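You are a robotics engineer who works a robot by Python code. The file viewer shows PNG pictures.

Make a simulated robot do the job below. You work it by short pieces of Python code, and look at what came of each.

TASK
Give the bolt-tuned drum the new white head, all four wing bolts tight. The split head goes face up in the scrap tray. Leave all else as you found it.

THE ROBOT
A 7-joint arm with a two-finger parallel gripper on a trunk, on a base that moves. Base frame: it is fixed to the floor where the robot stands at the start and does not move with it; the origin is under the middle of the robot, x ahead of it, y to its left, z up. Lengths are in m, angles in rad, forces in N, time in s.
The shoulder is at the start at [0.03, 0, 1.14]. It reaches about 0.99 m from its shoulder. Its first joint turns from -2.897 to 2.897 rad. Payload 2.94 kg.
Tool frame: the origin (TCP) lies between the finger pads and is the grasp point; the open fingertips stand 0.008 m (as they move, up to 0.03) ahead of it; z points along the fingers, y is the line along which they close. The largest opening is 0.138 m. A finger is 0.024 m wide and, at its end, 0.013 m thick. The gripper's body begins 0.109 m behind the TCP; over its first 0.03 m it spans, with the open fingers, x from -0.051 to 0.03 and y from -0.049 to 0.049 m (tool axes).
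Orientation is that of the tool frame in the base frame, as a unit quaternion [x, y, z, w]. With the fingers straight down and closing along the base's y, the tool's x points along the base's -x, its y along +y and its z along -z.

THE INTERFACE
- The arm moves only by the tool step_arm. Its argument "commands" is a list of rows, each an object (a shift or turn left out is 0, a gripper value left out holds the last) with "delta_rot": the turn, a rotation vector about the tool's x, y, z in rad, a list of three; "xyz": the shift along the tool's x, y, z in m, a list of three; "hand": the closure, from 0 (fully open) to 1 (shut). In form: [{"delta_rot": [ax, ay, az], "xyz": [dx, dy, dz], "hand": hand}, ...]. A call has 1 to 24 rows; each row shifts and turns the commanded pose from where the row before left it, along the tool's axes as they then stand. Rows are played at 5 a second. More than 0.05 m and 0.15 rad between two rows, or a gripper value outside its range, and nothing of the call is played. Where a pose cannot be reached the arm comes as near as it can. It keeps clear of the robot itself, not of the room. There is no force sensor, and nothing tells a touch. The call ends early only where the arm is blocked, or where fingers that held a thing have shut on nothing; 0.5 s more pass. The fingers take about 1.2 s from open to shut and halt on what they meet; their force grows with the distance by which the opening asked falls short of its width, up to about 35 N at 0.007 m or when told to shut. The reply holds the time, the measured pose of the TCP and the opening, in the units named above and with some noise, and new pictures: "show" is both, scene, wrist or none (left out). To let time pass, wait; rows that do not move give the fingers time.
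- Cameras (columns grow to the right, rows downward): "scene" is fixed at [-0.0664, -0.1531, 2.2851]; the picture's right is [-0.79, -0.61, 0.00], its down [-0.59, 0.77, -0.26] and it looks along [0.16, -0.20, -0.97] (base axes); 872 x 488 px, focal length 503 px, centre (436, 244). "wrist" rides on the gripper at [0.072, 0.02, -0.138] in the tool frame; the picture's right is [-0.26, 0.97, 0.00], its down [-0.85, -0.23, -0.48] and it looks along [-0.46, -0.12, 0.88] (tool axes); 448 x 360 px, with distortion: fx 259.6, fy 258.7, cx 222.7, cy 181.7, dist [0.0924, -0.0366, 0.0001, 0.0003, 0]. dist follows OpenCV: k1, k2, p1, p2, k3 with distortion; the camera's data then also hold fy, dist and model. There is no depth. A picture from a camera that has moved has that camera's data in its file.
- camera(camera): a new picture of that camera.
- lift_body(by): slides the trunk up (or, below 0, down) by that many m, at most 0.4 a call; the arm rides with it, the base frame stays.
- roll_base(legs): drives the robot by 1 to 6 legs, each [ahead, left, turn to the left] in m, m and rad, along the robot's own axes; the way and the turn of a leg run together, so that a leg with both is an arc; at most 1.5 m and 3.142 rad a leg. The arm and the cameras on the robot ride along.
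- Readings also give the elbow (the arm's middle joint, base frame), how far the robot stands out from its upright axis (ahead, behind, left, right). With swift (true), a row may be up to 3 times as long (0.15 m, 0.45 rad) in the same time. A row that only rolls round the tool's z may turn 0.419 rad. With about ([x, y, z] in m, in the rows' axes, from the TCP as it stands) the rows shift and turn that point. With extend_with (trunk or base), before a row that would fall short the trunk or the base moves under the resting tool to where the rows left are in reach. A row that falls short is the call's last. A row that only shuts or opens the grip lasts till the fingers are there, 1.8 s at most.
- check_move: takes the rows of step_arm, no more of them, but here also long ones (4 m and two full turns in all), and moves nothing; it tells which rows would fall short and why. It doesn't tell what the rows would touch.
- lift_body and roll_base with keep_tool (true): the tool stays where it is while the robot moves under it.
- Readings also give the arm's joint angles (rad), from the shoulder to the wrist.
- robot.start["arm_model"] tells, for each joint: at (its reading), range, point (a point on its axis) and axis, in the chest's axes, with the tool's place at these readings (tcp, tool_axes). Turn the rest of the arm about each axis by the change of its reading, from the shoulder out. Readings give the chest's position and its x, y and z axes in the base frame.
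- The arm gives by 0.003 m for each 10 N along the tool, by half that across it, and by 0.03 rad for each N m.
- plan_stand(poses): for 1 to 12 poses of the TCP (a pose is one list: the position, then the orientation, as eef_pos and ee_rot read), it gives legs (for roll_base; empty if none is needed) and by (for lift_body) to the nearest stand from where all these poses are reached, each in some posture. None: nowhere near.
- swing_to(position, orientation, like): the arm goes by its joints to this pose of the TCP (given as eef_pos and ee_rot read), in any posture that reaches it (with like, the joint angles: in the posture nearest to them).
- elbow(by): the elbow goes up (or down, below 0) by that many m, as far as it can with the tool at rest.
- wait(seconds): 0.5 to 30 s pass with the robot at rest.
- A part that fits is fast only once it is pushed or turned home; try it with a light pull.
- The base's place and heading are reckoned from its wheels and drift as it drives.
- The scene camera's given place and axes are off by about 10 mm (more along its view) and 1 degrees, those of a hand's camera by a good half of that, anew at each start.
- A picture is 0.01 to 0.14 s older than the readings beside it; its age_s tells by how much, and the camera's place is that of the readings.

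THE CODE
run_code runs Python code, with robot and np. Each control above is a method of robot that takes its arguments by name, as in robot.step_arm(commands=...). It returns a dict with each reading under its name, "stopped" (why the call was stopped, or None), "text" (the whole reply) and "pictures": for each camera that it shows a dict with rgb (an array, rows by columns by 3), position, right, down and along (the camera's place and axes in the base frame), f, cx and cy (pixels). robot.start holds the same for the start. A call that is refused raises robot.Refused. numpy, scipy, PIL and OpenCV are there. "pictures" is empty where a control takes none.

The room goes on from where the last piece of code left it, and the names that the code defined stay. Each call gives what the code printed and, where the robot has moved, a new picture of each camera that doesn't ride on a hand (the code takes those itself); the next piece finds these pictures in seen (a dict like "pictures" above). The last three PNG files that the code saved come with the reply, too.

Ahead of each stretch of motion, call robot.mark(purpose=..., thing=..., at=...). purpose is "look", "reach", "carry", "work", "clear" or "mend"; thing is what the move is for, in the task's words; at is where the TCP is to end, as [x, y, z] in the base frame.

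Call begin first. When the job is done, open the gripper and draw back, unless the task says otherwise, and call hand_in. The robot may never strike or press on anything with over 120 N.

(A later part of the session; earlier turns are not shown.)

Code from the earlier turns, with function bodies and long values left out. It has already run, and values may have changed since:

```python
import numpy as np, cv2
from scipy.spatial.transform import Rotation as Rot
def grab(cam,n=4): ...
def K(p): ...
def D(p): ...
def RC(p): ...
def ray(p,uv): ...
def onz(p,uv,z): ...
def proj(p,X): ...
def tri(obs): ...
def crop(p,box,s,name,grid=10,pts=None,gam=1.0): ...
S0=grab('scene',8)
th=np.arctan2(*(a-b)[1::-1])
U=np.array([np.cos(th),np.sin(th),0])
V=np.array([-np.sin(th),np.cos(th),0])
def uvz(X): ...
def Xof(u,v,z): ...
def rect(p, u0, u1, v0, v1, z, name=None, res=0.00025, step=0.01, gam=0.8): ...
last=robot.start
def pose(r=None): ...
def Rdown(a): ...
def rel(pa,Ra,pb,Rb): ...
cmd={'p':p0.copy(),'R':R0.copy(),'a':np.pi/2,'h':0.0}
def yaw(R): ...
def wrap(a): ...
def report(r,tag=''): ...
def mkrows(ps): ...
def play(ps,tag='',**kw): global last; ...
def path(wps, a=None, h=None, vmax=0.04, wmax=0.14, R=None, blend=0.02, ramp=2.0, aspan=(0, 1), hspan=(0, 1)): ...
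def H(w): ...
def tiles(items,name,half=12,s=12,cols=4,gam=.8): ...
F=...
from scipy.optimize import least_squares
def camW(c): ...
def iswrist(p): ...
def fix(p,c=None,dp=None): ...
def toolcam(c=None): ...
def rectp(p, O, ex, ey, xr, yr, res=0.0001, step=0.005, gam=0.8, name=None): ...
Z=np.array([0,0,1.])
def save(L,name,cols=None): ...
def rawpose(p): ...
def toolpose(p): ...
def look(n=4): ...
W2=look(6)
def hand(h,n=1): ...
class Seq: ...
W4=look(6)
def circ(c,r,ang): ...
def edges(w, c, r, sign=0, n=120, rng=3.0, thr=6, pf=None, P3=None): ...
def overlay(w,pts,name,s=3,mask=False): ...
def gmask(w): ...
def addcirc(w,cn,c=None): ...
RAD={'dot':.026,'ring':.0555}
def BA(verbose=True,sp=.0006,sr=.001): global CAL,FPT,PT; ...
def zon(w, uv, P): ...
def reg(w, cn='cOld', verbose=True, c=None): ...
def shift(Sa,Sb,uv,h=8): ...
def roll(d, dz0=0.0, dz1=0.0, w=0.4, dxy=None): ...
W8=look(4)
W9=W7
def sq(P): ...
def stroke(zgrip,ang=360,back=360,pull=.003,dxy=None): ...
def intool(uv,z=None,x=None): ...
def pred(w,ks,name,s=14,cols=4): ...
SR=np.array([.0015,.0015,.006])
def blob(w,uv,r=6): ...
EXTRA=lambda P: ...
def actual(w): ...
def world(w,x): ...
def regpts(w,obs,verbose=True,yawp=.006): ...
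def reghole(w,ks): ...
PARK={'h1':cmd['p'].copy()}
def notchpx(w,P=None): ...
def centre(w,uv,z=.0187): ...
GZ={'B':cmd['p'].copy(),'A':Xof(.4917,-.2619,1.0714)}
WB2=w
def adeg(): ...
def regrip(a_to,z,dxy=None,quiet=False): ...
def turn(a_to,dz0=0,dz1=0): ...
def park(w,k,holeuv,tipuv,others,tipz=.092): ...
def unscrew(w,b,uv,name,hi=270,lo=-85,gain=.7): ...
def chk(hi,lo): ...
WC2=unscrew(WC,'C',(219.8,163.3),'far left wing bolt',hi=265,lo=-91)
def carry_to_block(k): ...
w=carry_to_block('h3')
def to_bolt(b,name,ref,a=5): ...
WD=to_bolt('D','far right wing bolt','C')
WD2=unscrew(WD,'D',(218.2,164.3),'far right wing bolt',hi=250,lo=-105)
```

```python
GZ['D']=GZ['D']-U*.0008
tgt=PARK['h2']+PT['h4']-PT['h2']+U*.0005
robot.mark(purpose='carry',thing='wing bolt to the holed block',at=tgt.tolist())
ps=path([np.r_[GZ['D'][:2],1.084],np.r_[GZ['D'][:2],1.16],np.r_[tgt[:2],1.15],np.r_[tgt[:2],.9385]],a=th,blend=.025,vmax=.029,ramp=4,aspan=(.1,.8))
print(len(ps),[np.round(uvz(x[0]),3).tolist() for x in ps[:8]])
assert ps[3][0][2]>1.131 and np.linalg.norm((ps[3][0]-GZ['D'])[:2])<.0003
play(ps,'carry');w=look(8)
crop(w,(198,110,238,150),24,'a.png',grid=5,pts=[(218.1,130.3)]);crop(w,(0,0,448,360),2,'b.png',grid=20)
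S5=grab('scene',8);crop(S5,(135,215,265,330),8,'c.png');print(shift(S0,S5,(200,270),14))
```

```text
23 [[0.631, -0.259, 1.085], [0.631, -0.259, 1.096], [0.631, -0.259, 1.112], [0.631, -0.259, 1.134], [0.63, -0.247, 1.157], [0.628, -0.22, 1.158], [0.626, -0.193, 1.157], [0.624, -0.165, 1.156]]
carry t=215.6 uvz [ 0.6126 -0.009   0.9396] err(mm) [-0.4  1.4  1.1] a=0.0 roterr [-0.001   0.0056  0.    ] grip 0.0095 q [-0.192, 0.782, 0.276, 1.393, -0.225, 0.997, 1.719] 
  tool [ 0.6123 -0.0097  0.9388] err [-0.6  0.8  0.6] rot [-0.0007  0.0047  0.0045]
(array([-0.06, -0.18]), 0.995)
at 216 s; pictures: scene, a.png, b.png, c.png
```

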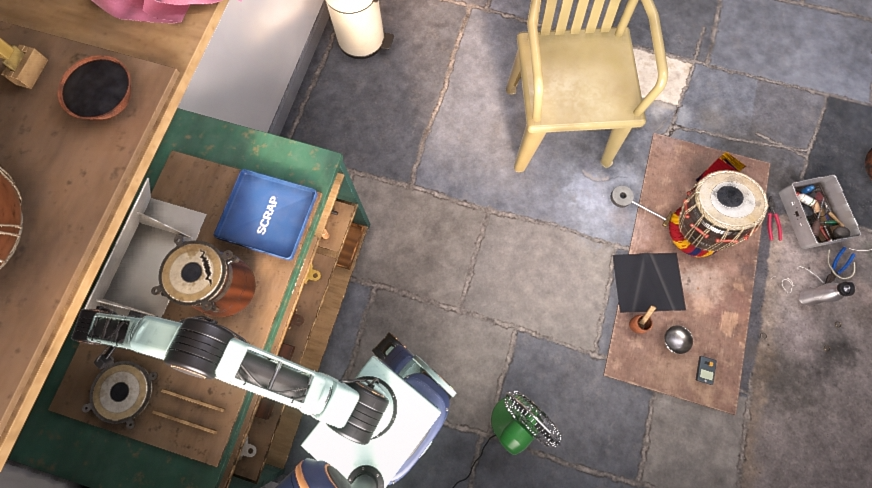

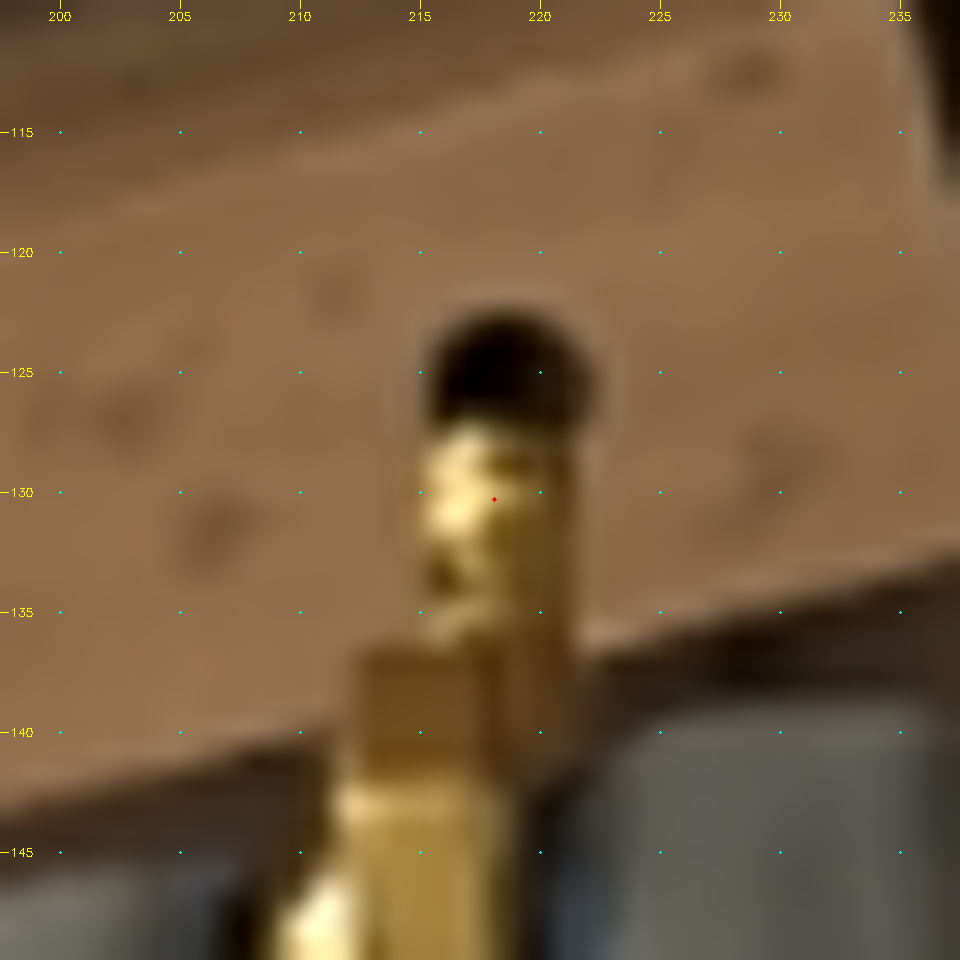

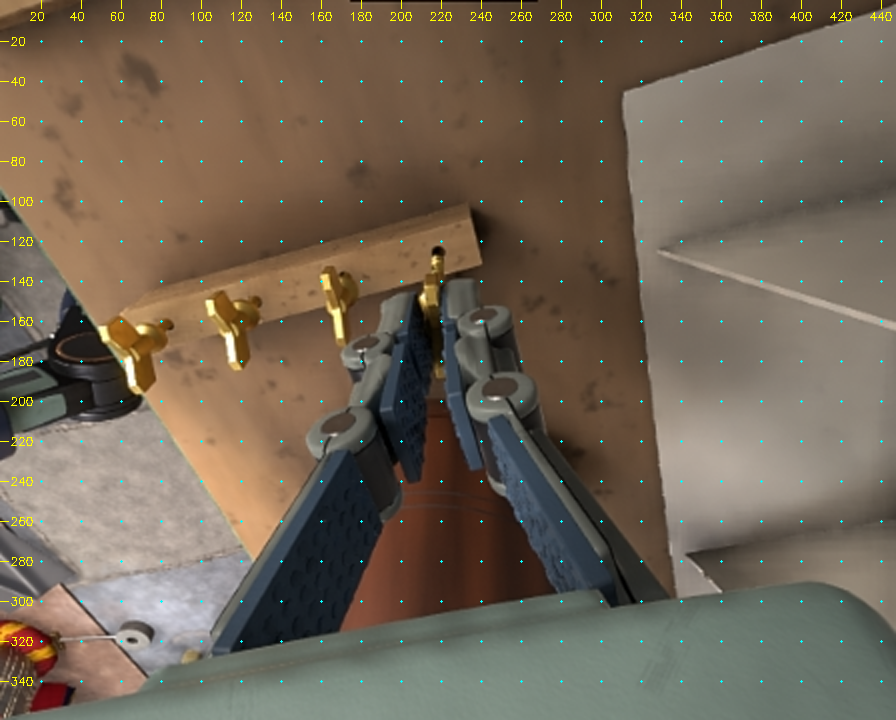

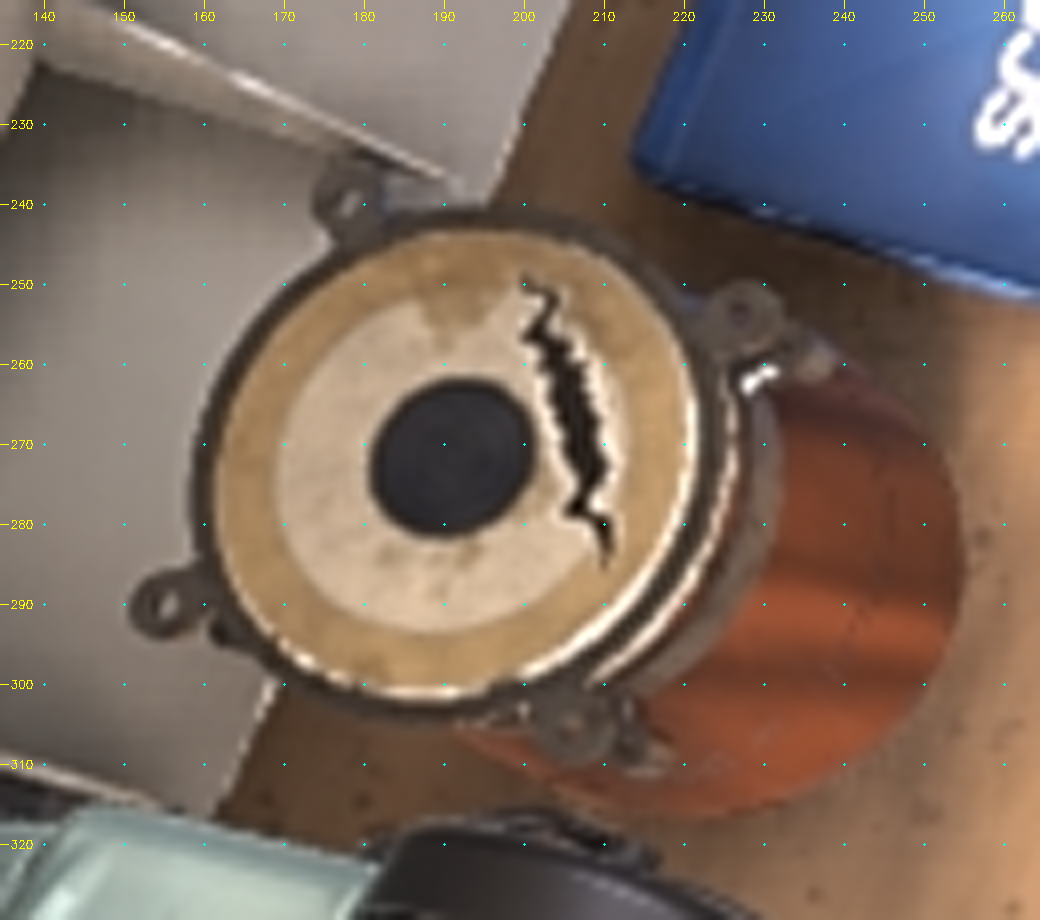

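```python
WH4=w
park(w,'h4',(218.8,125.7),(218.2,130.4),())
EX1=EXTRA
EXTRA=lambda P:EX1(P)+list((P['earB']-P['notchB'])[:2]/.0004)+list((P['lugB']-P['notchB'])[:2]/.0002)+list((P['earA']-P['notchA'])[:2]/.0004)+[(P['earA'][2]-P['earB'][2])/.0002]
F['newEarA']=[(S0,(152.7,375.2)),(WB2,(23.3,89.0))]
BA(sp=.0008,sr=SR,verbose=False)
for k in PT: print(k,uvz(PT[k]))
print([np.round(proj(fix(p),PT[k])[0]-uv,1) for k in('earA','earB','lugB','newEarA') for p,uv in F[k]])
crop(WB2,(0,40,70,140),10,'a.png',gam=.6);crop(W4,(0,220,120,310),10,'b.png',gam=.6);crop(WC2,(0,55,130,145),10,'c.png',gam=.8)
```

```text
reg tool [ 0.6118 -0.0087  0.9386] vs cmd [-1.3  1.7  0.1] yaw 0.0 res [-0.01 -0.01]
to hole [ -0.   -1.4 -19.6]
in t=217.0 uvz [ 0.6121 -0.0123  0.9107] err(mm) [-0.9 -0.4 -0.2] a=0.0 roterr [-0.001   0.0056  0.    ] grip 0.0095 q [-0.195, 0.822, 0.262, 1.403, -0.23, 0.944, 1.721] 
  tool [ 0.6127 -0.0116  0.9109] err [ 0.3 -0.3 -0.2] rot [-0.0017  0.0049  0.0036]
set t=218.7 uvz [ 0.6143 -0.0112  0.8837] err(mm) [1.2 0.7 0.3] a=0.0 roterr [-0.0028 -0.0005  0.0028] grip 0.0221 q [-0.209, 0.866, 0.244, 1.41, -0.239, 0.894, 1.73] 
cal [ 0.0023  0.0031 -0.0074 -0.0154  0.0051 -0.0036  0.0033 -0.0111  0.0026
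  0.0034 -0.0072 -0.0167] 
sd [0.0004 0.0002 0.0017 0.0009 0.001  0.0009 0.0042 0.004  0.0041 0.0025
 0.0027 0.0024] {'dot': np.float64(0.026981015624497347), 'ring': np.float64(0.055610372011078095)}
dp [[-1.   0.6  0.9  0.3  1.9  1.2]
 [ 0.7 -0.5  0.3  1.3 -0.4 -8.6]
 [ 0.4  0.4 -0.3  1.1  0.  -5.2]
 [ 0.4  0.1 -0.9 -0.9  0.2 10.2]
 [ 1.1 -0.4 -2.1  0.8 -0.8  7.6]
 [ 1.1 -0.  -1.2 -1.7  0.5  6.2]
 [-0.3  0.1 -0.3  0.2  0.3 -4. ]
 [-0.2 -0.1  0.4 -0.2  0.3 -3.3]
 [ 0.2 -0.5 -0.1 -0.2 -0.6 -4.4]
 [-0.7  0.5  0.7 -0.4  0.6  0. ]
 [ 0.1 -0.6  0.5 -0.  -0.2 -2.1]
 [-0.3  0.1 -0.3  0.4 -0.9  9.9]
 [-0.7  0.5  0.5 -0.4 -0.8 12.9]
 [-0.5 -0.1  0.6  0.3 -0.4 -6.5]
 [-0.1  0.1  0.1 -0.7  0.3  6.9]]
sd {'notchA': [0.3, 0.3, 1.7], 'notchD': [0.4, 0.4, 1.7], 'h1': [0.5, 0.5, 1.9], 'h2': [0.4, 0.5, 1.9], 'notchC': [0.4, 0.4, 1.7], 'notchB': [0.3, 0.4, 1.7], 'nA4': [0.4, 0.4, 1.7], 'nA5': [0.4, 0.4, 1.7], 'nA9': [0.4, 0.4, 1.8], 'h3': [0.5, 0.5, 1.9], 'h4': [0.5, 0.6, 1.9], 'newEarA': [1.0, 2.0, 3.4], 'cOld': [0.3, 0.3, 1.7]}
notchA [ 0.4915 -0.2612  1.0526]
sp1 [ 0.5637 -0.2541  1.0327]
sp2 [ 0.5489 -0.2497  1.0327]
sp3 [ 0.4983 -0.1715  1.0328]
stand [ 0.722  -0.3867  0.7941]
bench [ 0.398  -0.7107  0.7815]
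disc [-0.7025 -1.2033  0.0313]
notchD [ 0.6297 -0.2589  1.0528]
h1 [ 0.4618 -0.0122  0.827 ]
h2 [ 0.5117 -0.0115  0.827 ]
cOld [ 0.5595 -0.191   1.0328]
notchC [ 0.6272 -0.1205  1.0526]
notchB [ 0.4891 -0.1229  1.0527]
nA4 [ 0.4915 -0.2613  1.0532]
nA5 [ 0.4916 -0.2612  1.0533]
nA9 [ 0.4918 -0.2611  1.0559]
earA [ 0.492  -0.2613  1.0311]
h3 [ 0.5615 -0.0108  0.827 ]
h4 [ 0.6114 -0.0101  0.827 ]
earB [ 0.489  -0.1231  1.0311]
lugB [ 0.4891 -0.123   0.9914]
newEarA [0.6587 0.106  0.8069]
[array([-0. ,  0.2]), array([-0. ,  0.2]), array([0. , 0.1]), array([ 0.1, -0.2]), array([-0. , -0.1]), array([-0.1, -0.2]), array([ 0.1, -0. ]), array([-0.1, -0. ])]
at 219 s; pictures: scene, a.png, b.png, c.png
```

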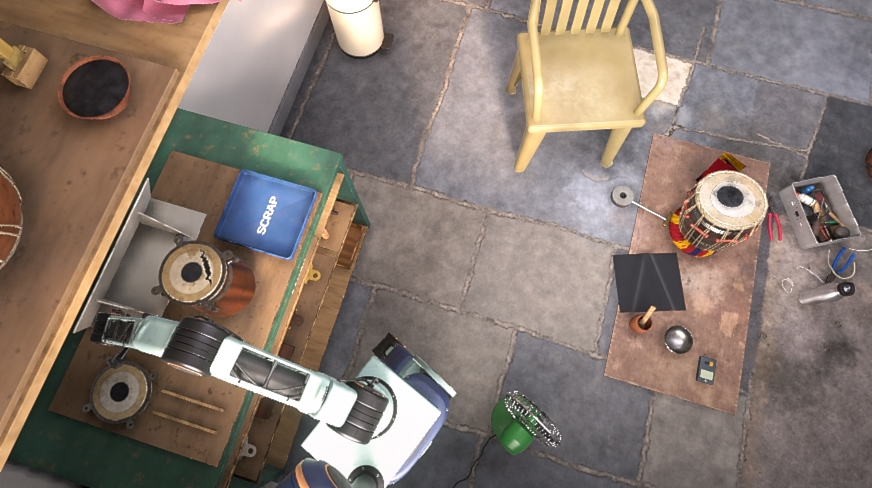

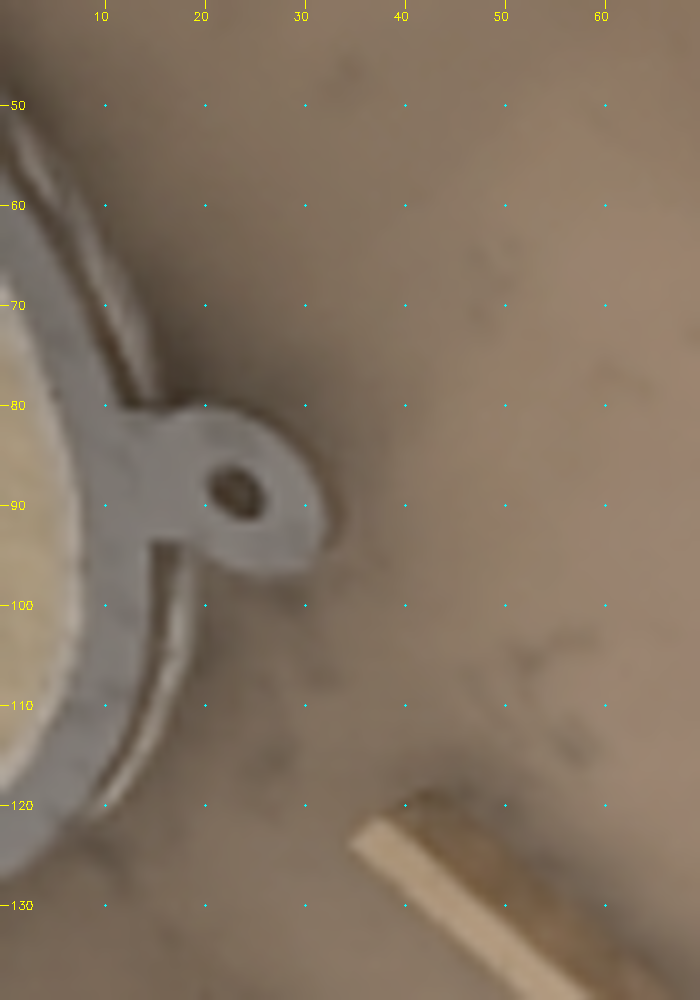

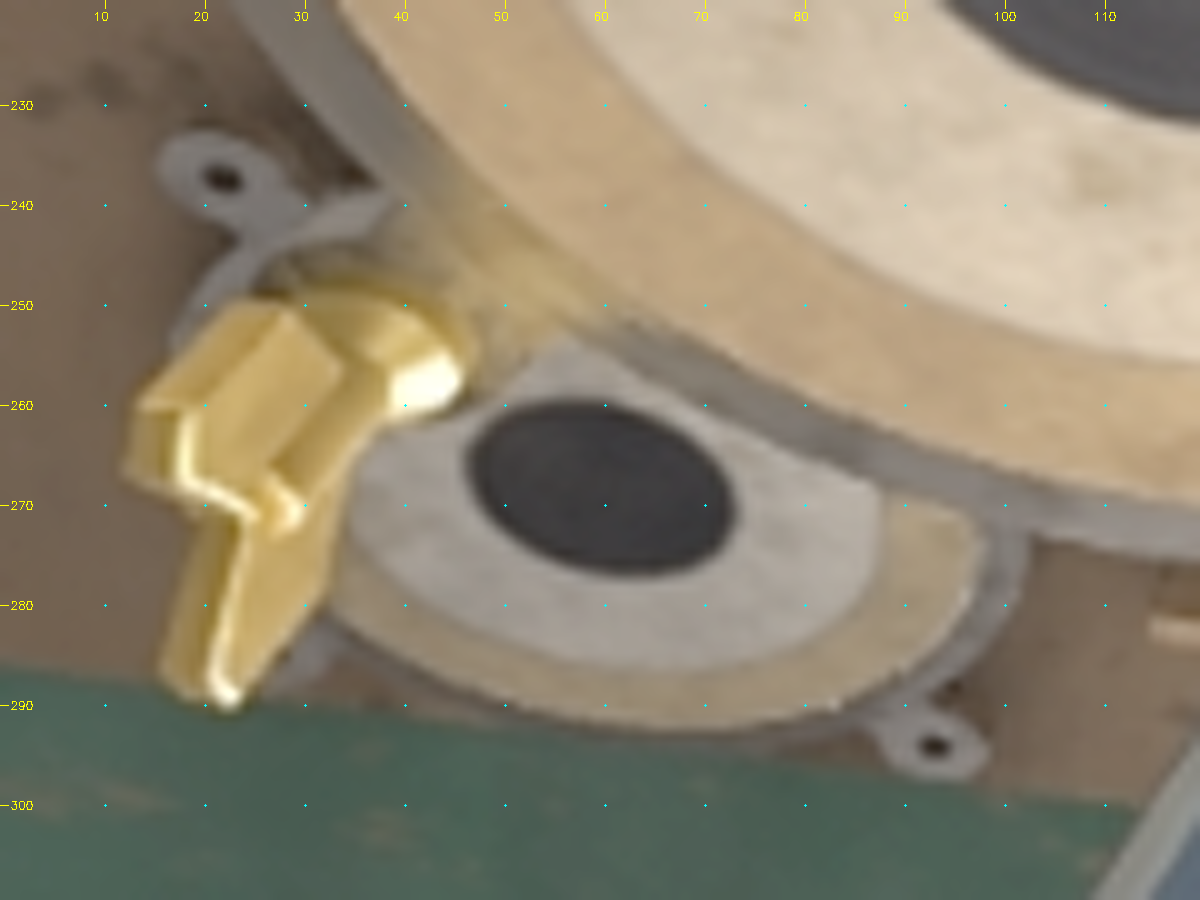

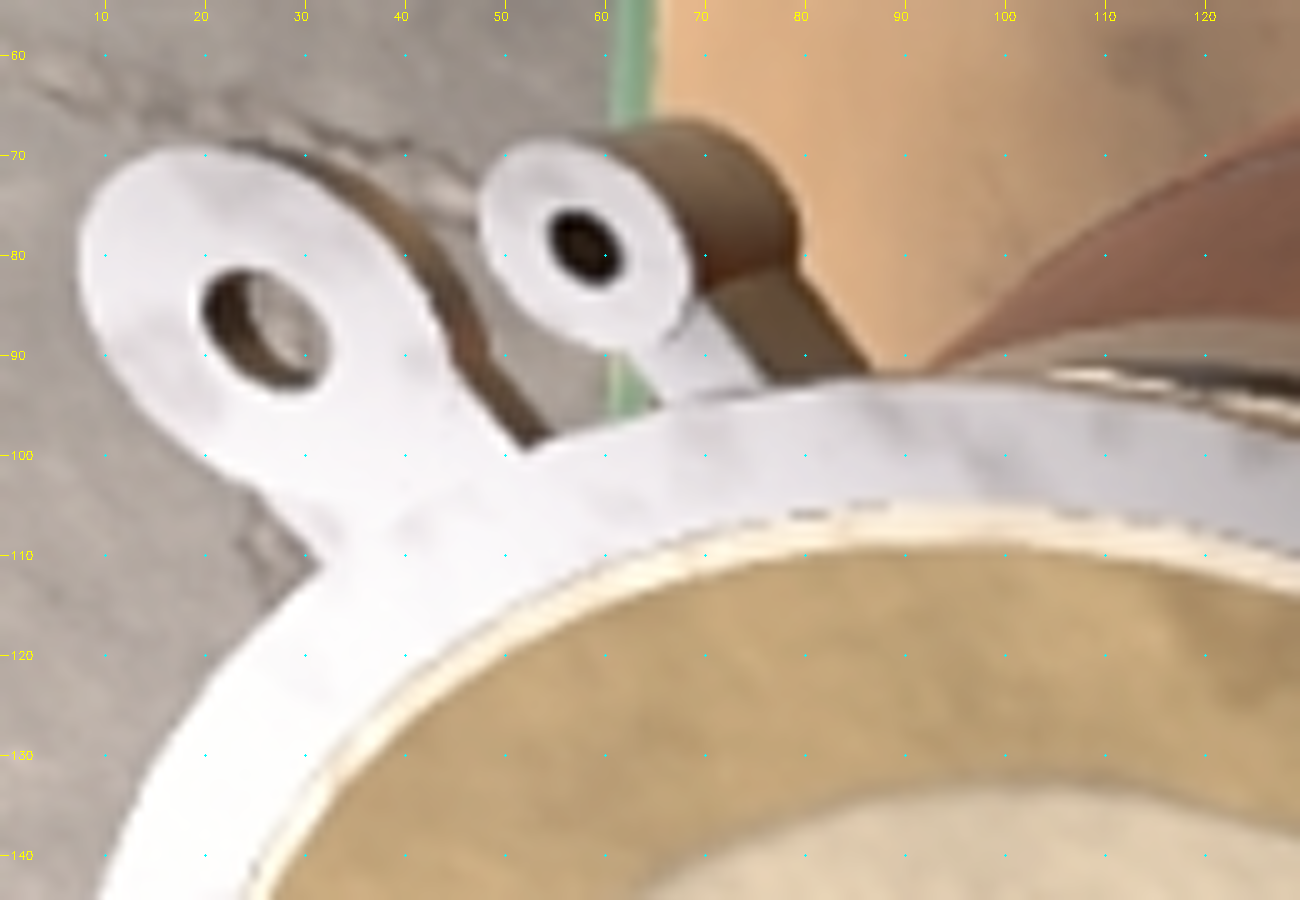

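```python
CD=np.mean([PT['notch'+k] for k in 'ABCD'],0);CD[2]=PT['earB'][2]
eB=PT['notchB']-CD;eB[2]=0;RB=np.linalg.norm(eB);eB/=RB;tB=np.cross(Z,eB);print(uvz(CD),RB,np.degrees(np.arctan2(eB@V,eB@U)))
eA=np.cross(Z,eB)
save([rectp(WC2,PT['earB'],-tB,eB,(-.03,.03),(-.035,.02)),rectp(WB2,PT['earA'],eB,eA,(-.03,.03),(-.035,.02)),
      rectp(WC2,PT['earB']-tB*.009,-eB,Z,(-.02,.04),(-.04,.015)),rectp(WB2,PT['newEarA']-eA*.0135,eB*-1,Z,(-.03,.03),(-.04,.015),gam=.6)],'a.png',2)
Sf=fix(S5)
rect(Sf,.38,.70,-.60,-.28,.815,'b.png',res=.0003,step=.02);
for nm,obs in [('tray near-left',[(S5,(290,259.2)),(W8,(289.5,93)),(W9,(156.5,106.5))]),('tray far-right',[(S5,(242.3,168.8)),(W9,(222.5,259.7)),(W2,(348.5,224))]),('rail end',[(S5,(161,390)),(WB2,(36,122.7))]),('spot',[(S5,(209.5,390.3)),(WB2,(118.5,164.3))]),('S',[(S5,(262.5,233.5)),(WD2,(140,143))])]:
    X,e=tri([(fix(p),uv) for p,uv in obs]);print(nm,uvz(X),e)
```

```text
[ 0.5594 -0.1909  1.0311] 0.09778633621511017 135.97058003052004
tray near-left [ 0.413  -0.3281  0.8083] [array([-0.2,  0. ]), array([-2. , -0.7]), array([-2.5, -0.2])]
tray far-right [ 0.6652 -0.5553  0.8146] [array([-0.2, -0.2]), array([0.5, 0.2]), array([-1.2, -0.1])]
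rail end [0.6188 0.1359 0.806 ] [array([ 0.1, -0. ]), array([-0.3, -0. ])]
spot [0.4942 0.0975 0.7903] [array([-0.,  0.]), array([ 0., -0.])]
S [ 0.5273 -0.3815  0.8025] [array([-0.2, -0.9]), array([-0.3, -1.6])]
at 219 s; pictures: a.png, b.png
```

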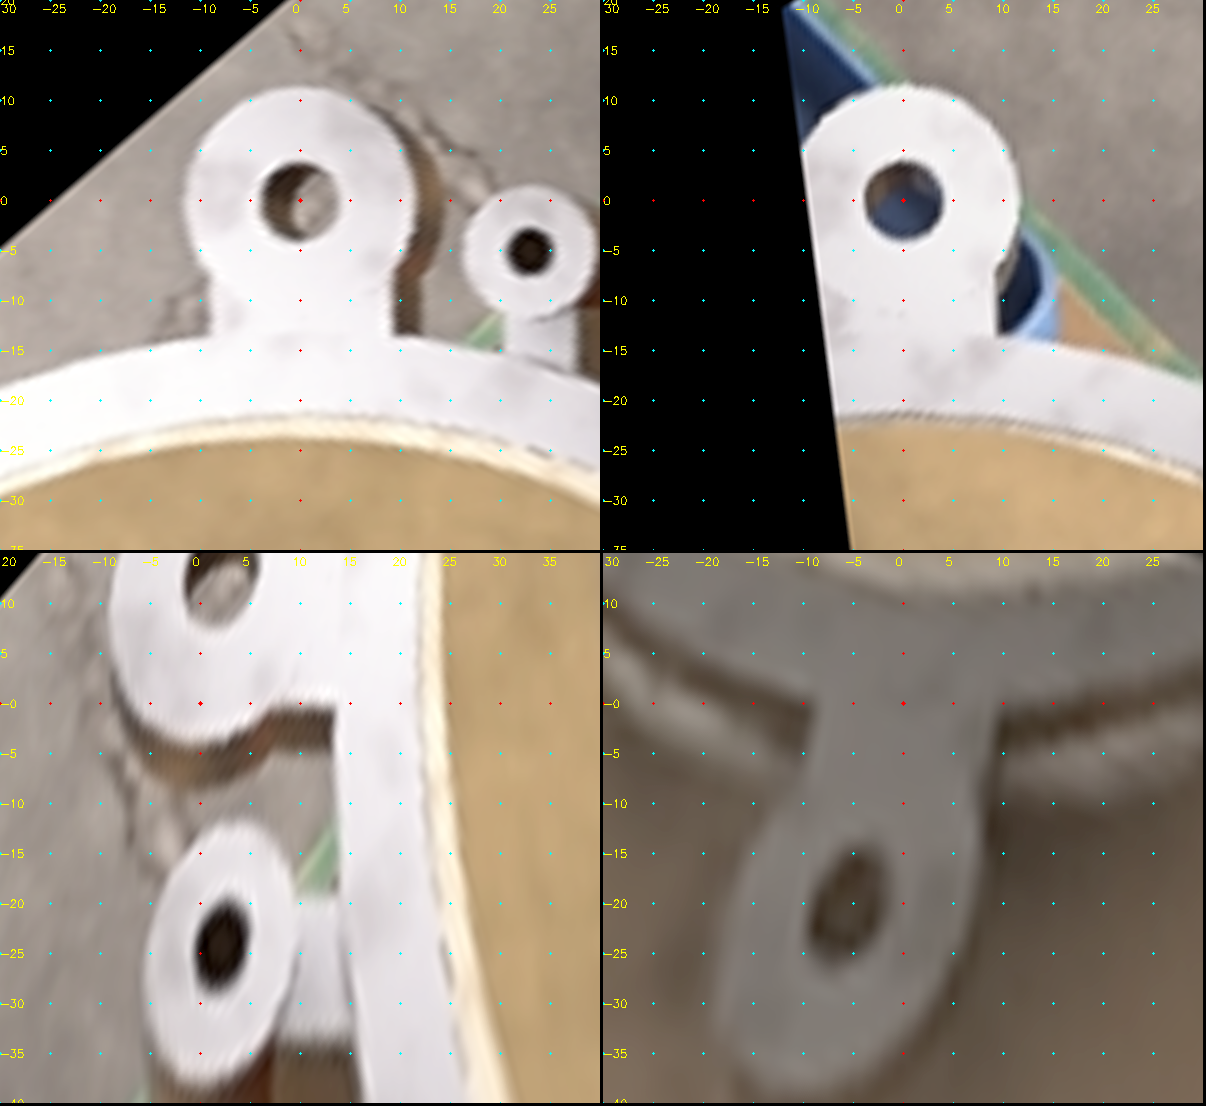

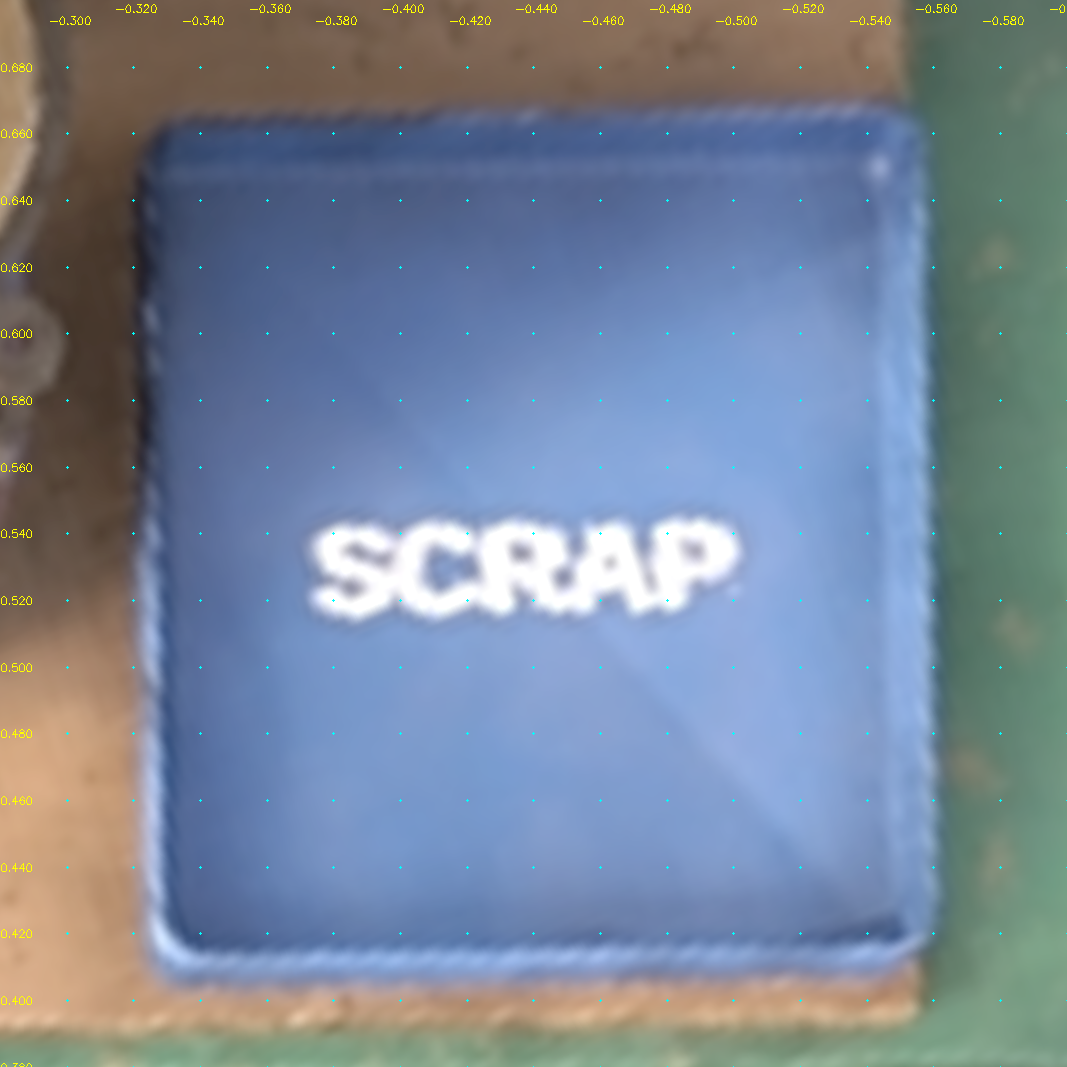

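```python
aB=th+np.radians(46)
tgt=np.r_[GZ['B'][:2],1.0470]+eB*.001
robot.mark(purpose='reach',thing='split head, by its near left ear',at=tgt.tolist())
ps=path([np.r_[cmd['p'][:2],.95],Xof(.56,-.02,1.10),np.r_[tgt[:2],1.11],tgt],a=aB,h=H(.038),blend=.04,vmax=.03,ramp=3,aspan=(.3,.85),hspan=(.2,.5));print(len(ps))
play(ps,'toEar');WE=look(6);reg(WE)
pred(WE,['earB','lugB'],'a.png',s=24,cols=2);crop(WE,(0,0,448,360),3,'b.png',grid=20)
t,R=actual(WE);print(R.T@(PT['earB']-t))
rectp(WE,t+R@[0,0,t[2]-PT['earB'][2]],R[:,1],R[:,0],(-.04,.04),(-.04,.03),name='c.png');
```

```text
16
toEar t=222.6 uvz [ 0.4886 -0.1225  1.0458] err(mm) [-0.5  1.1 -1.2] a=46.0 roterr [0.0004 0.002  0.0064] grip 0.0382 q [0.227, 0.375, 0.442, 1.756, -0.182, 1.052, 0.688] 
  tool [ 0.4882 -0.1227  1.0466] err [-0.7  1.  -0.9] rot [-0.001   0.0004  0.0093]
  reg tool [ 0.4886 -0.1222  1.0471] vs cmd [-0.5  1.4  0.1] n [63, 29] med 0.12
earB [217.7 167.2]
lugB [218.5 146. ]
[-0.0009 -0.0004  0.016 ]
at 223 s; pictures: scene, a.png, b.png, c.png
```

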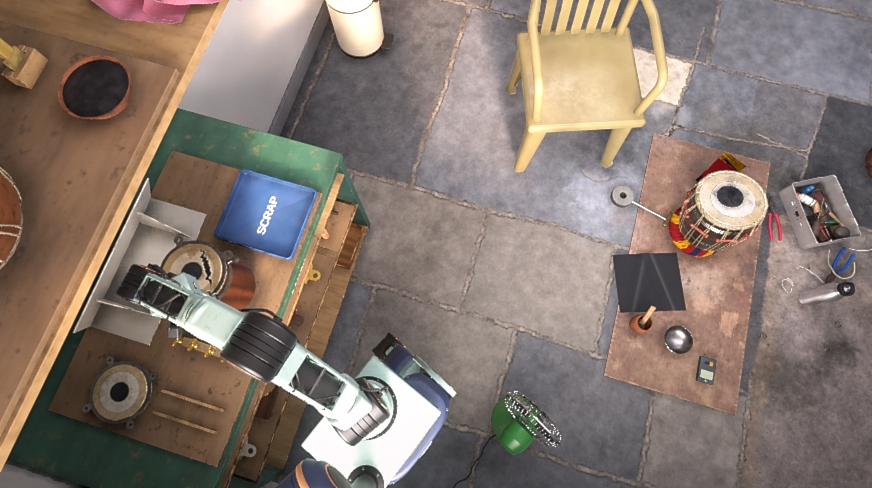

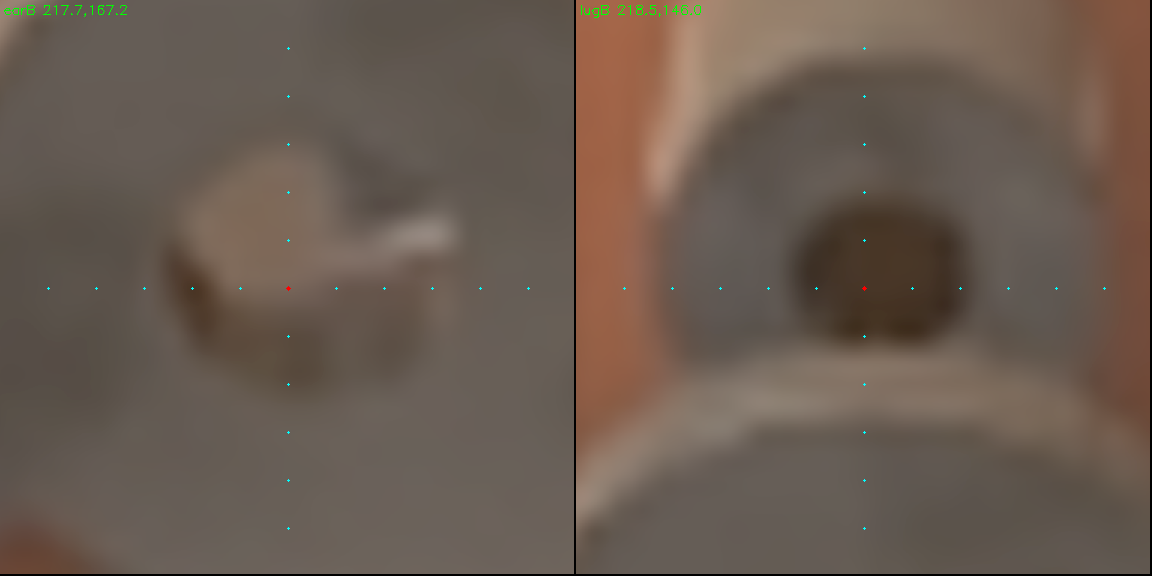

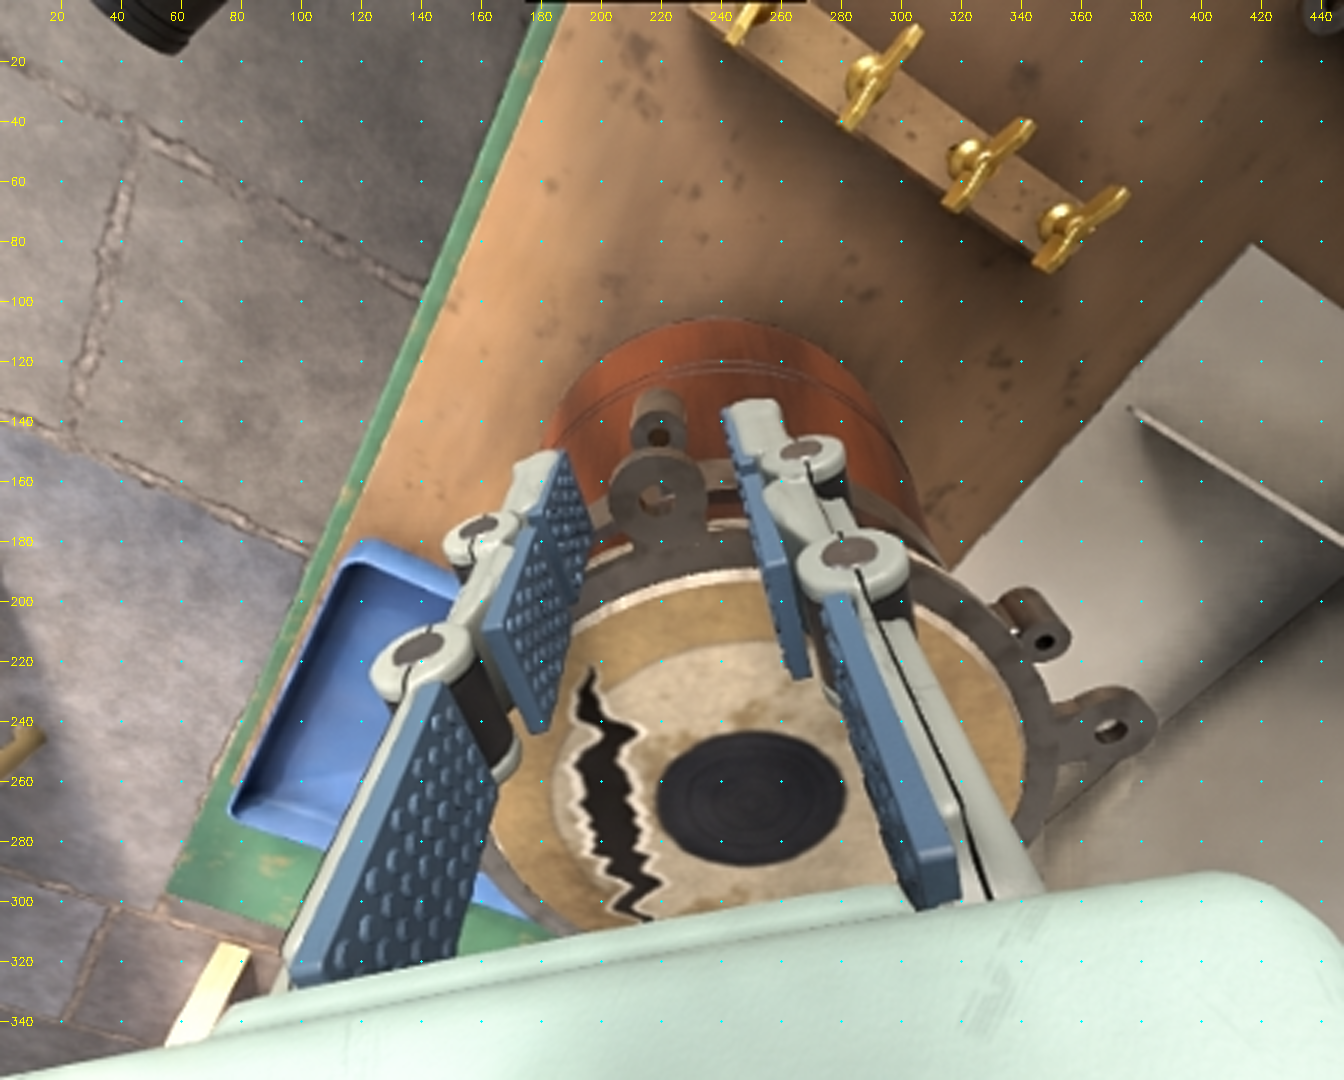

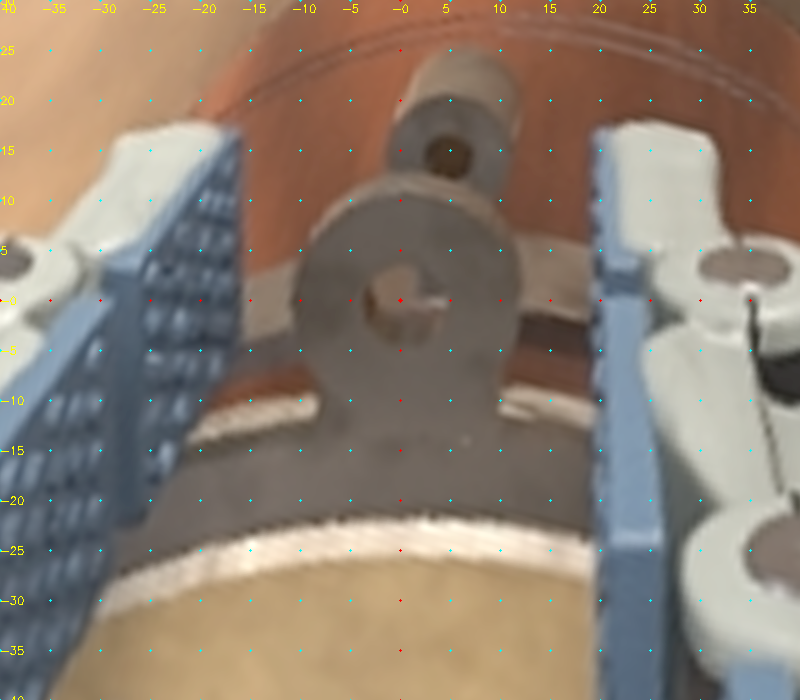

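```python
F['lugB'].append((WE,(219.2,145.5)));F['lugC']=[(WE,blob(WE,(348.3,213.3),6))];PT['lugC']=np.r_[PT['notchC'][:2],PT['lugB'][2]]
print(proj(fix(WE),PT['lugC']),F['lugC'][0][1])
d=cmd['R']@np.array([-.0015,.0004,0])
with Seq() as s:
    s.add([(cmd['p']+d,cmd['R'].copy(),cmd['a'],H(.03))]);s.add(hand(1.))
play(s.ps,'grip');WE1=look(6);reg(WE1)
robot.mark(purpose='carry',thing='split head to the scrap tray',at=Xof(.468,-.373,.827).tolist())
play(path([cmd['p']+Z*.02],vmax=.006),'lift');WE2=look(6)
print('dot shift in hand',shift(WE1,WE2,(250,262),22),'ear',shift(WE1,WE2,(218,165),9))
crop(WE2,(0,0,448,360),3,'b.png',grid=20)
```

```text
[[347.2322 213.5155]] (np.float64(347.8286953379112), np.float64(213.71340802312974))
grip t=223.4 uvz [ 0.4894 -0.1235  1.0466] err(mm) [-1.1  0.8 -0.4] a=46.0 roterr [0.     0.     0.0064] grip 0.0201 q [0.227, 0.379, 0.442, 1.751, -0.183, 1.054, 0.688] 
  tool [ 0.4897 -0.1233  1.0472] err [-0.5  1.2  0.4] rot [ 0.0001 -0.0005  0.0072]
  reg tool [ 0.4905 -0.1238  1.0462] vs cmd [ 0.   0.5 -0.8] n [41, 31] med 0.19
lift t=225.2 uvz [ 0.4891 -0.1225  1.0657] err(mm) [-1.3  1.9 -1.3] a=46.0 roterr [-0.0039  0.0008  0.0064] grip 0.0201 q [0.23, 0.354, 0.445, 1.724, -0.166, 1.098, 0.674] 
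  tool [ 0.4893 -0.123   1.0666] err [-1.2  1.8 -0.8] rot [-0.0013  0.0013  0.009 ]
dot shift in hand None ear (array([-0.48, -1.9 ]), 0.555)
at 225 s; pictures: scene, b.png
```

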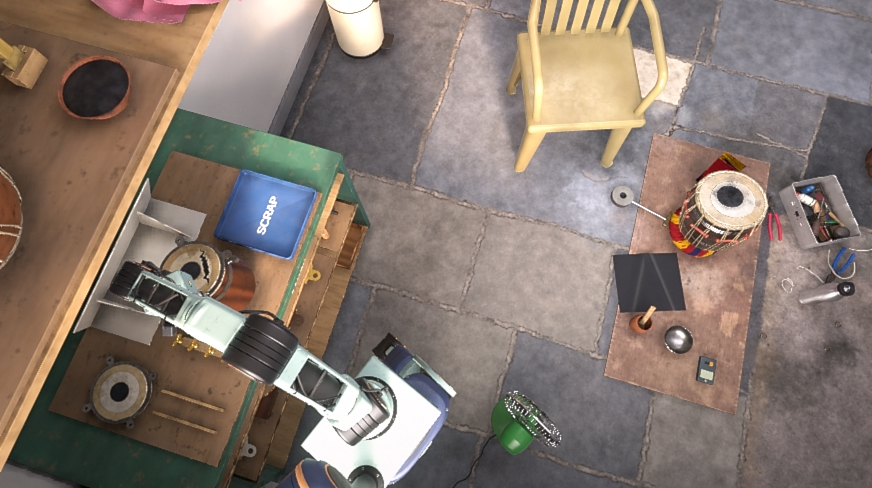

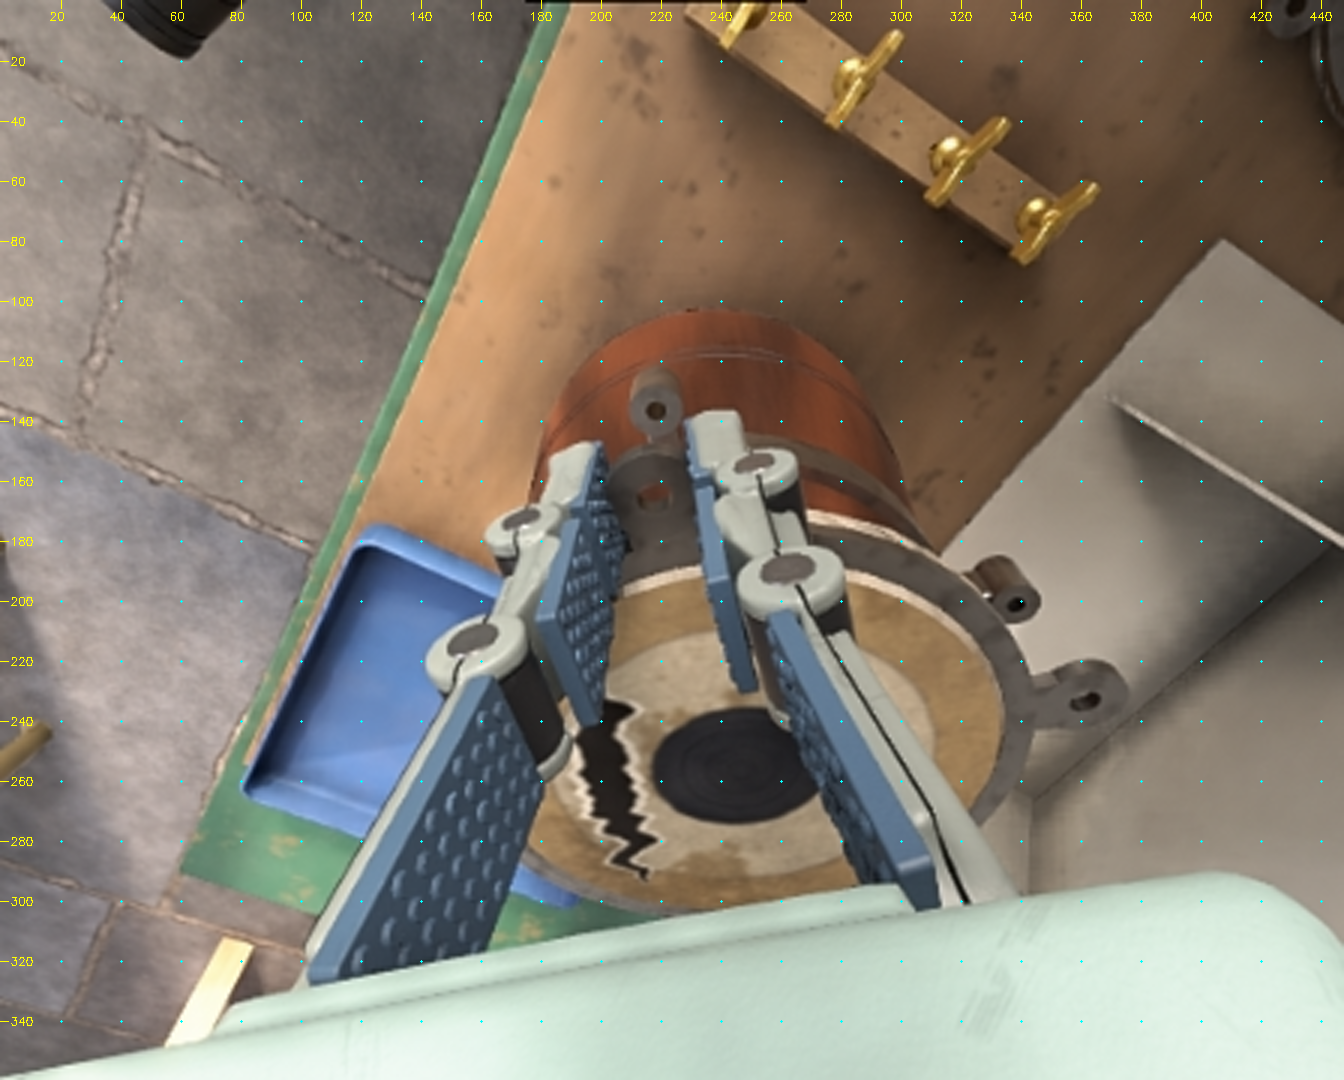

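```python
SK=.0017
def headpose(w,x0,holes={},rng=(8,4,2),verbose=True,name=None):
    # head frame: origin at the held ear's top centre, axes as the tool's when level; centre at (-RB,0,-SK)
    T=toolcam();x=np.array(x0,float)
    def tf(x,P): return x[:3]+Rot.from_rotvec(x[3:]).apply(P)
    def cp(x): return lambda r,a: tf(x,np.c_[-RB+r*np.cos(a),r*np.sin(a),-SK+0*a])
    EP={0:[0,0,0],1:[-RB,RB,0],-1:[-RB,-RB,0],2:[-2*RB,0,0]}
    for rg in ((0,) if len(holes)>1 else ())+tuple(rng):
        E=[(nm,edges(w,None,RAD[nm],sg,n=120,rng=rg,pf=T,P3=cp(x))) for nm,sg in(('dot',1),('ring',-1))] if rg else []
        def res(y):
            return np.concatenate([((proj(T,cp(y)(RAD[nm],e[:,0]))-e[:,1:3])*e[:,3:5]).sum(1)/.5 for nm,e in E if len(e)]+[(proj(T,tf(y,EP[k]))[0]-uv)/.15 for k,uv in holes.items()]+[(y-x0)/[.002,.001,.001,.05,.3,.05]])
        s=least_squares(res,x,loss='soft_l1',x_scale=[.001]*3+[.01]*3);x=s.x
    if verbose: print('  ear(mm)',np.round(x[:3]*1e3,1),'roll,sag,yaw(deg)',np.round(np.degrees(x[3:]),2),'n',[len(e) for _,e in E],'med',(np.median(abs(s.fun))*.5).round(2))
    if name:
        a=np.linspace(0,6.28,60);overlay(w,np.vstack([proj(T,cp(x)(r,a)) for r in(RAD['dot'],RAD['ring'])]+[proj(T,tf(x,list(EP.values())))]),name)
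    w['head']=x;return x
x1=headpose(WE1,[.001,0,.0155,0,0,0])
x2=headpose(WE2,[.001,0,.0155,0,.11,0],{0:(217.5,164.2),1:(361.7,232.3)},name='a.png')
save([cv2.resize(x['rgb'][120:220,170:290],None,fx=6,fy=6,interpolation=cv2.INTER_CUBIC) for x in(WE1,WE2)],'b.png')
crop(WE,(170,120,290,220),10,'c.png',gam=.7)
```

```text
ear(mm) [ 1.6  0.  14.6] roll,sag,yaw(deg) [ 0.46  0.33 -0.16] n [43, 29] med 0.15
  ear(mm) [ 1.7  0.2 13.7] roll,sag,yaw(deg) [0.52 7.13 0.09] n [44, 36] med 0.19
at 225 s; pictures: a.png, b.png, c.png
```

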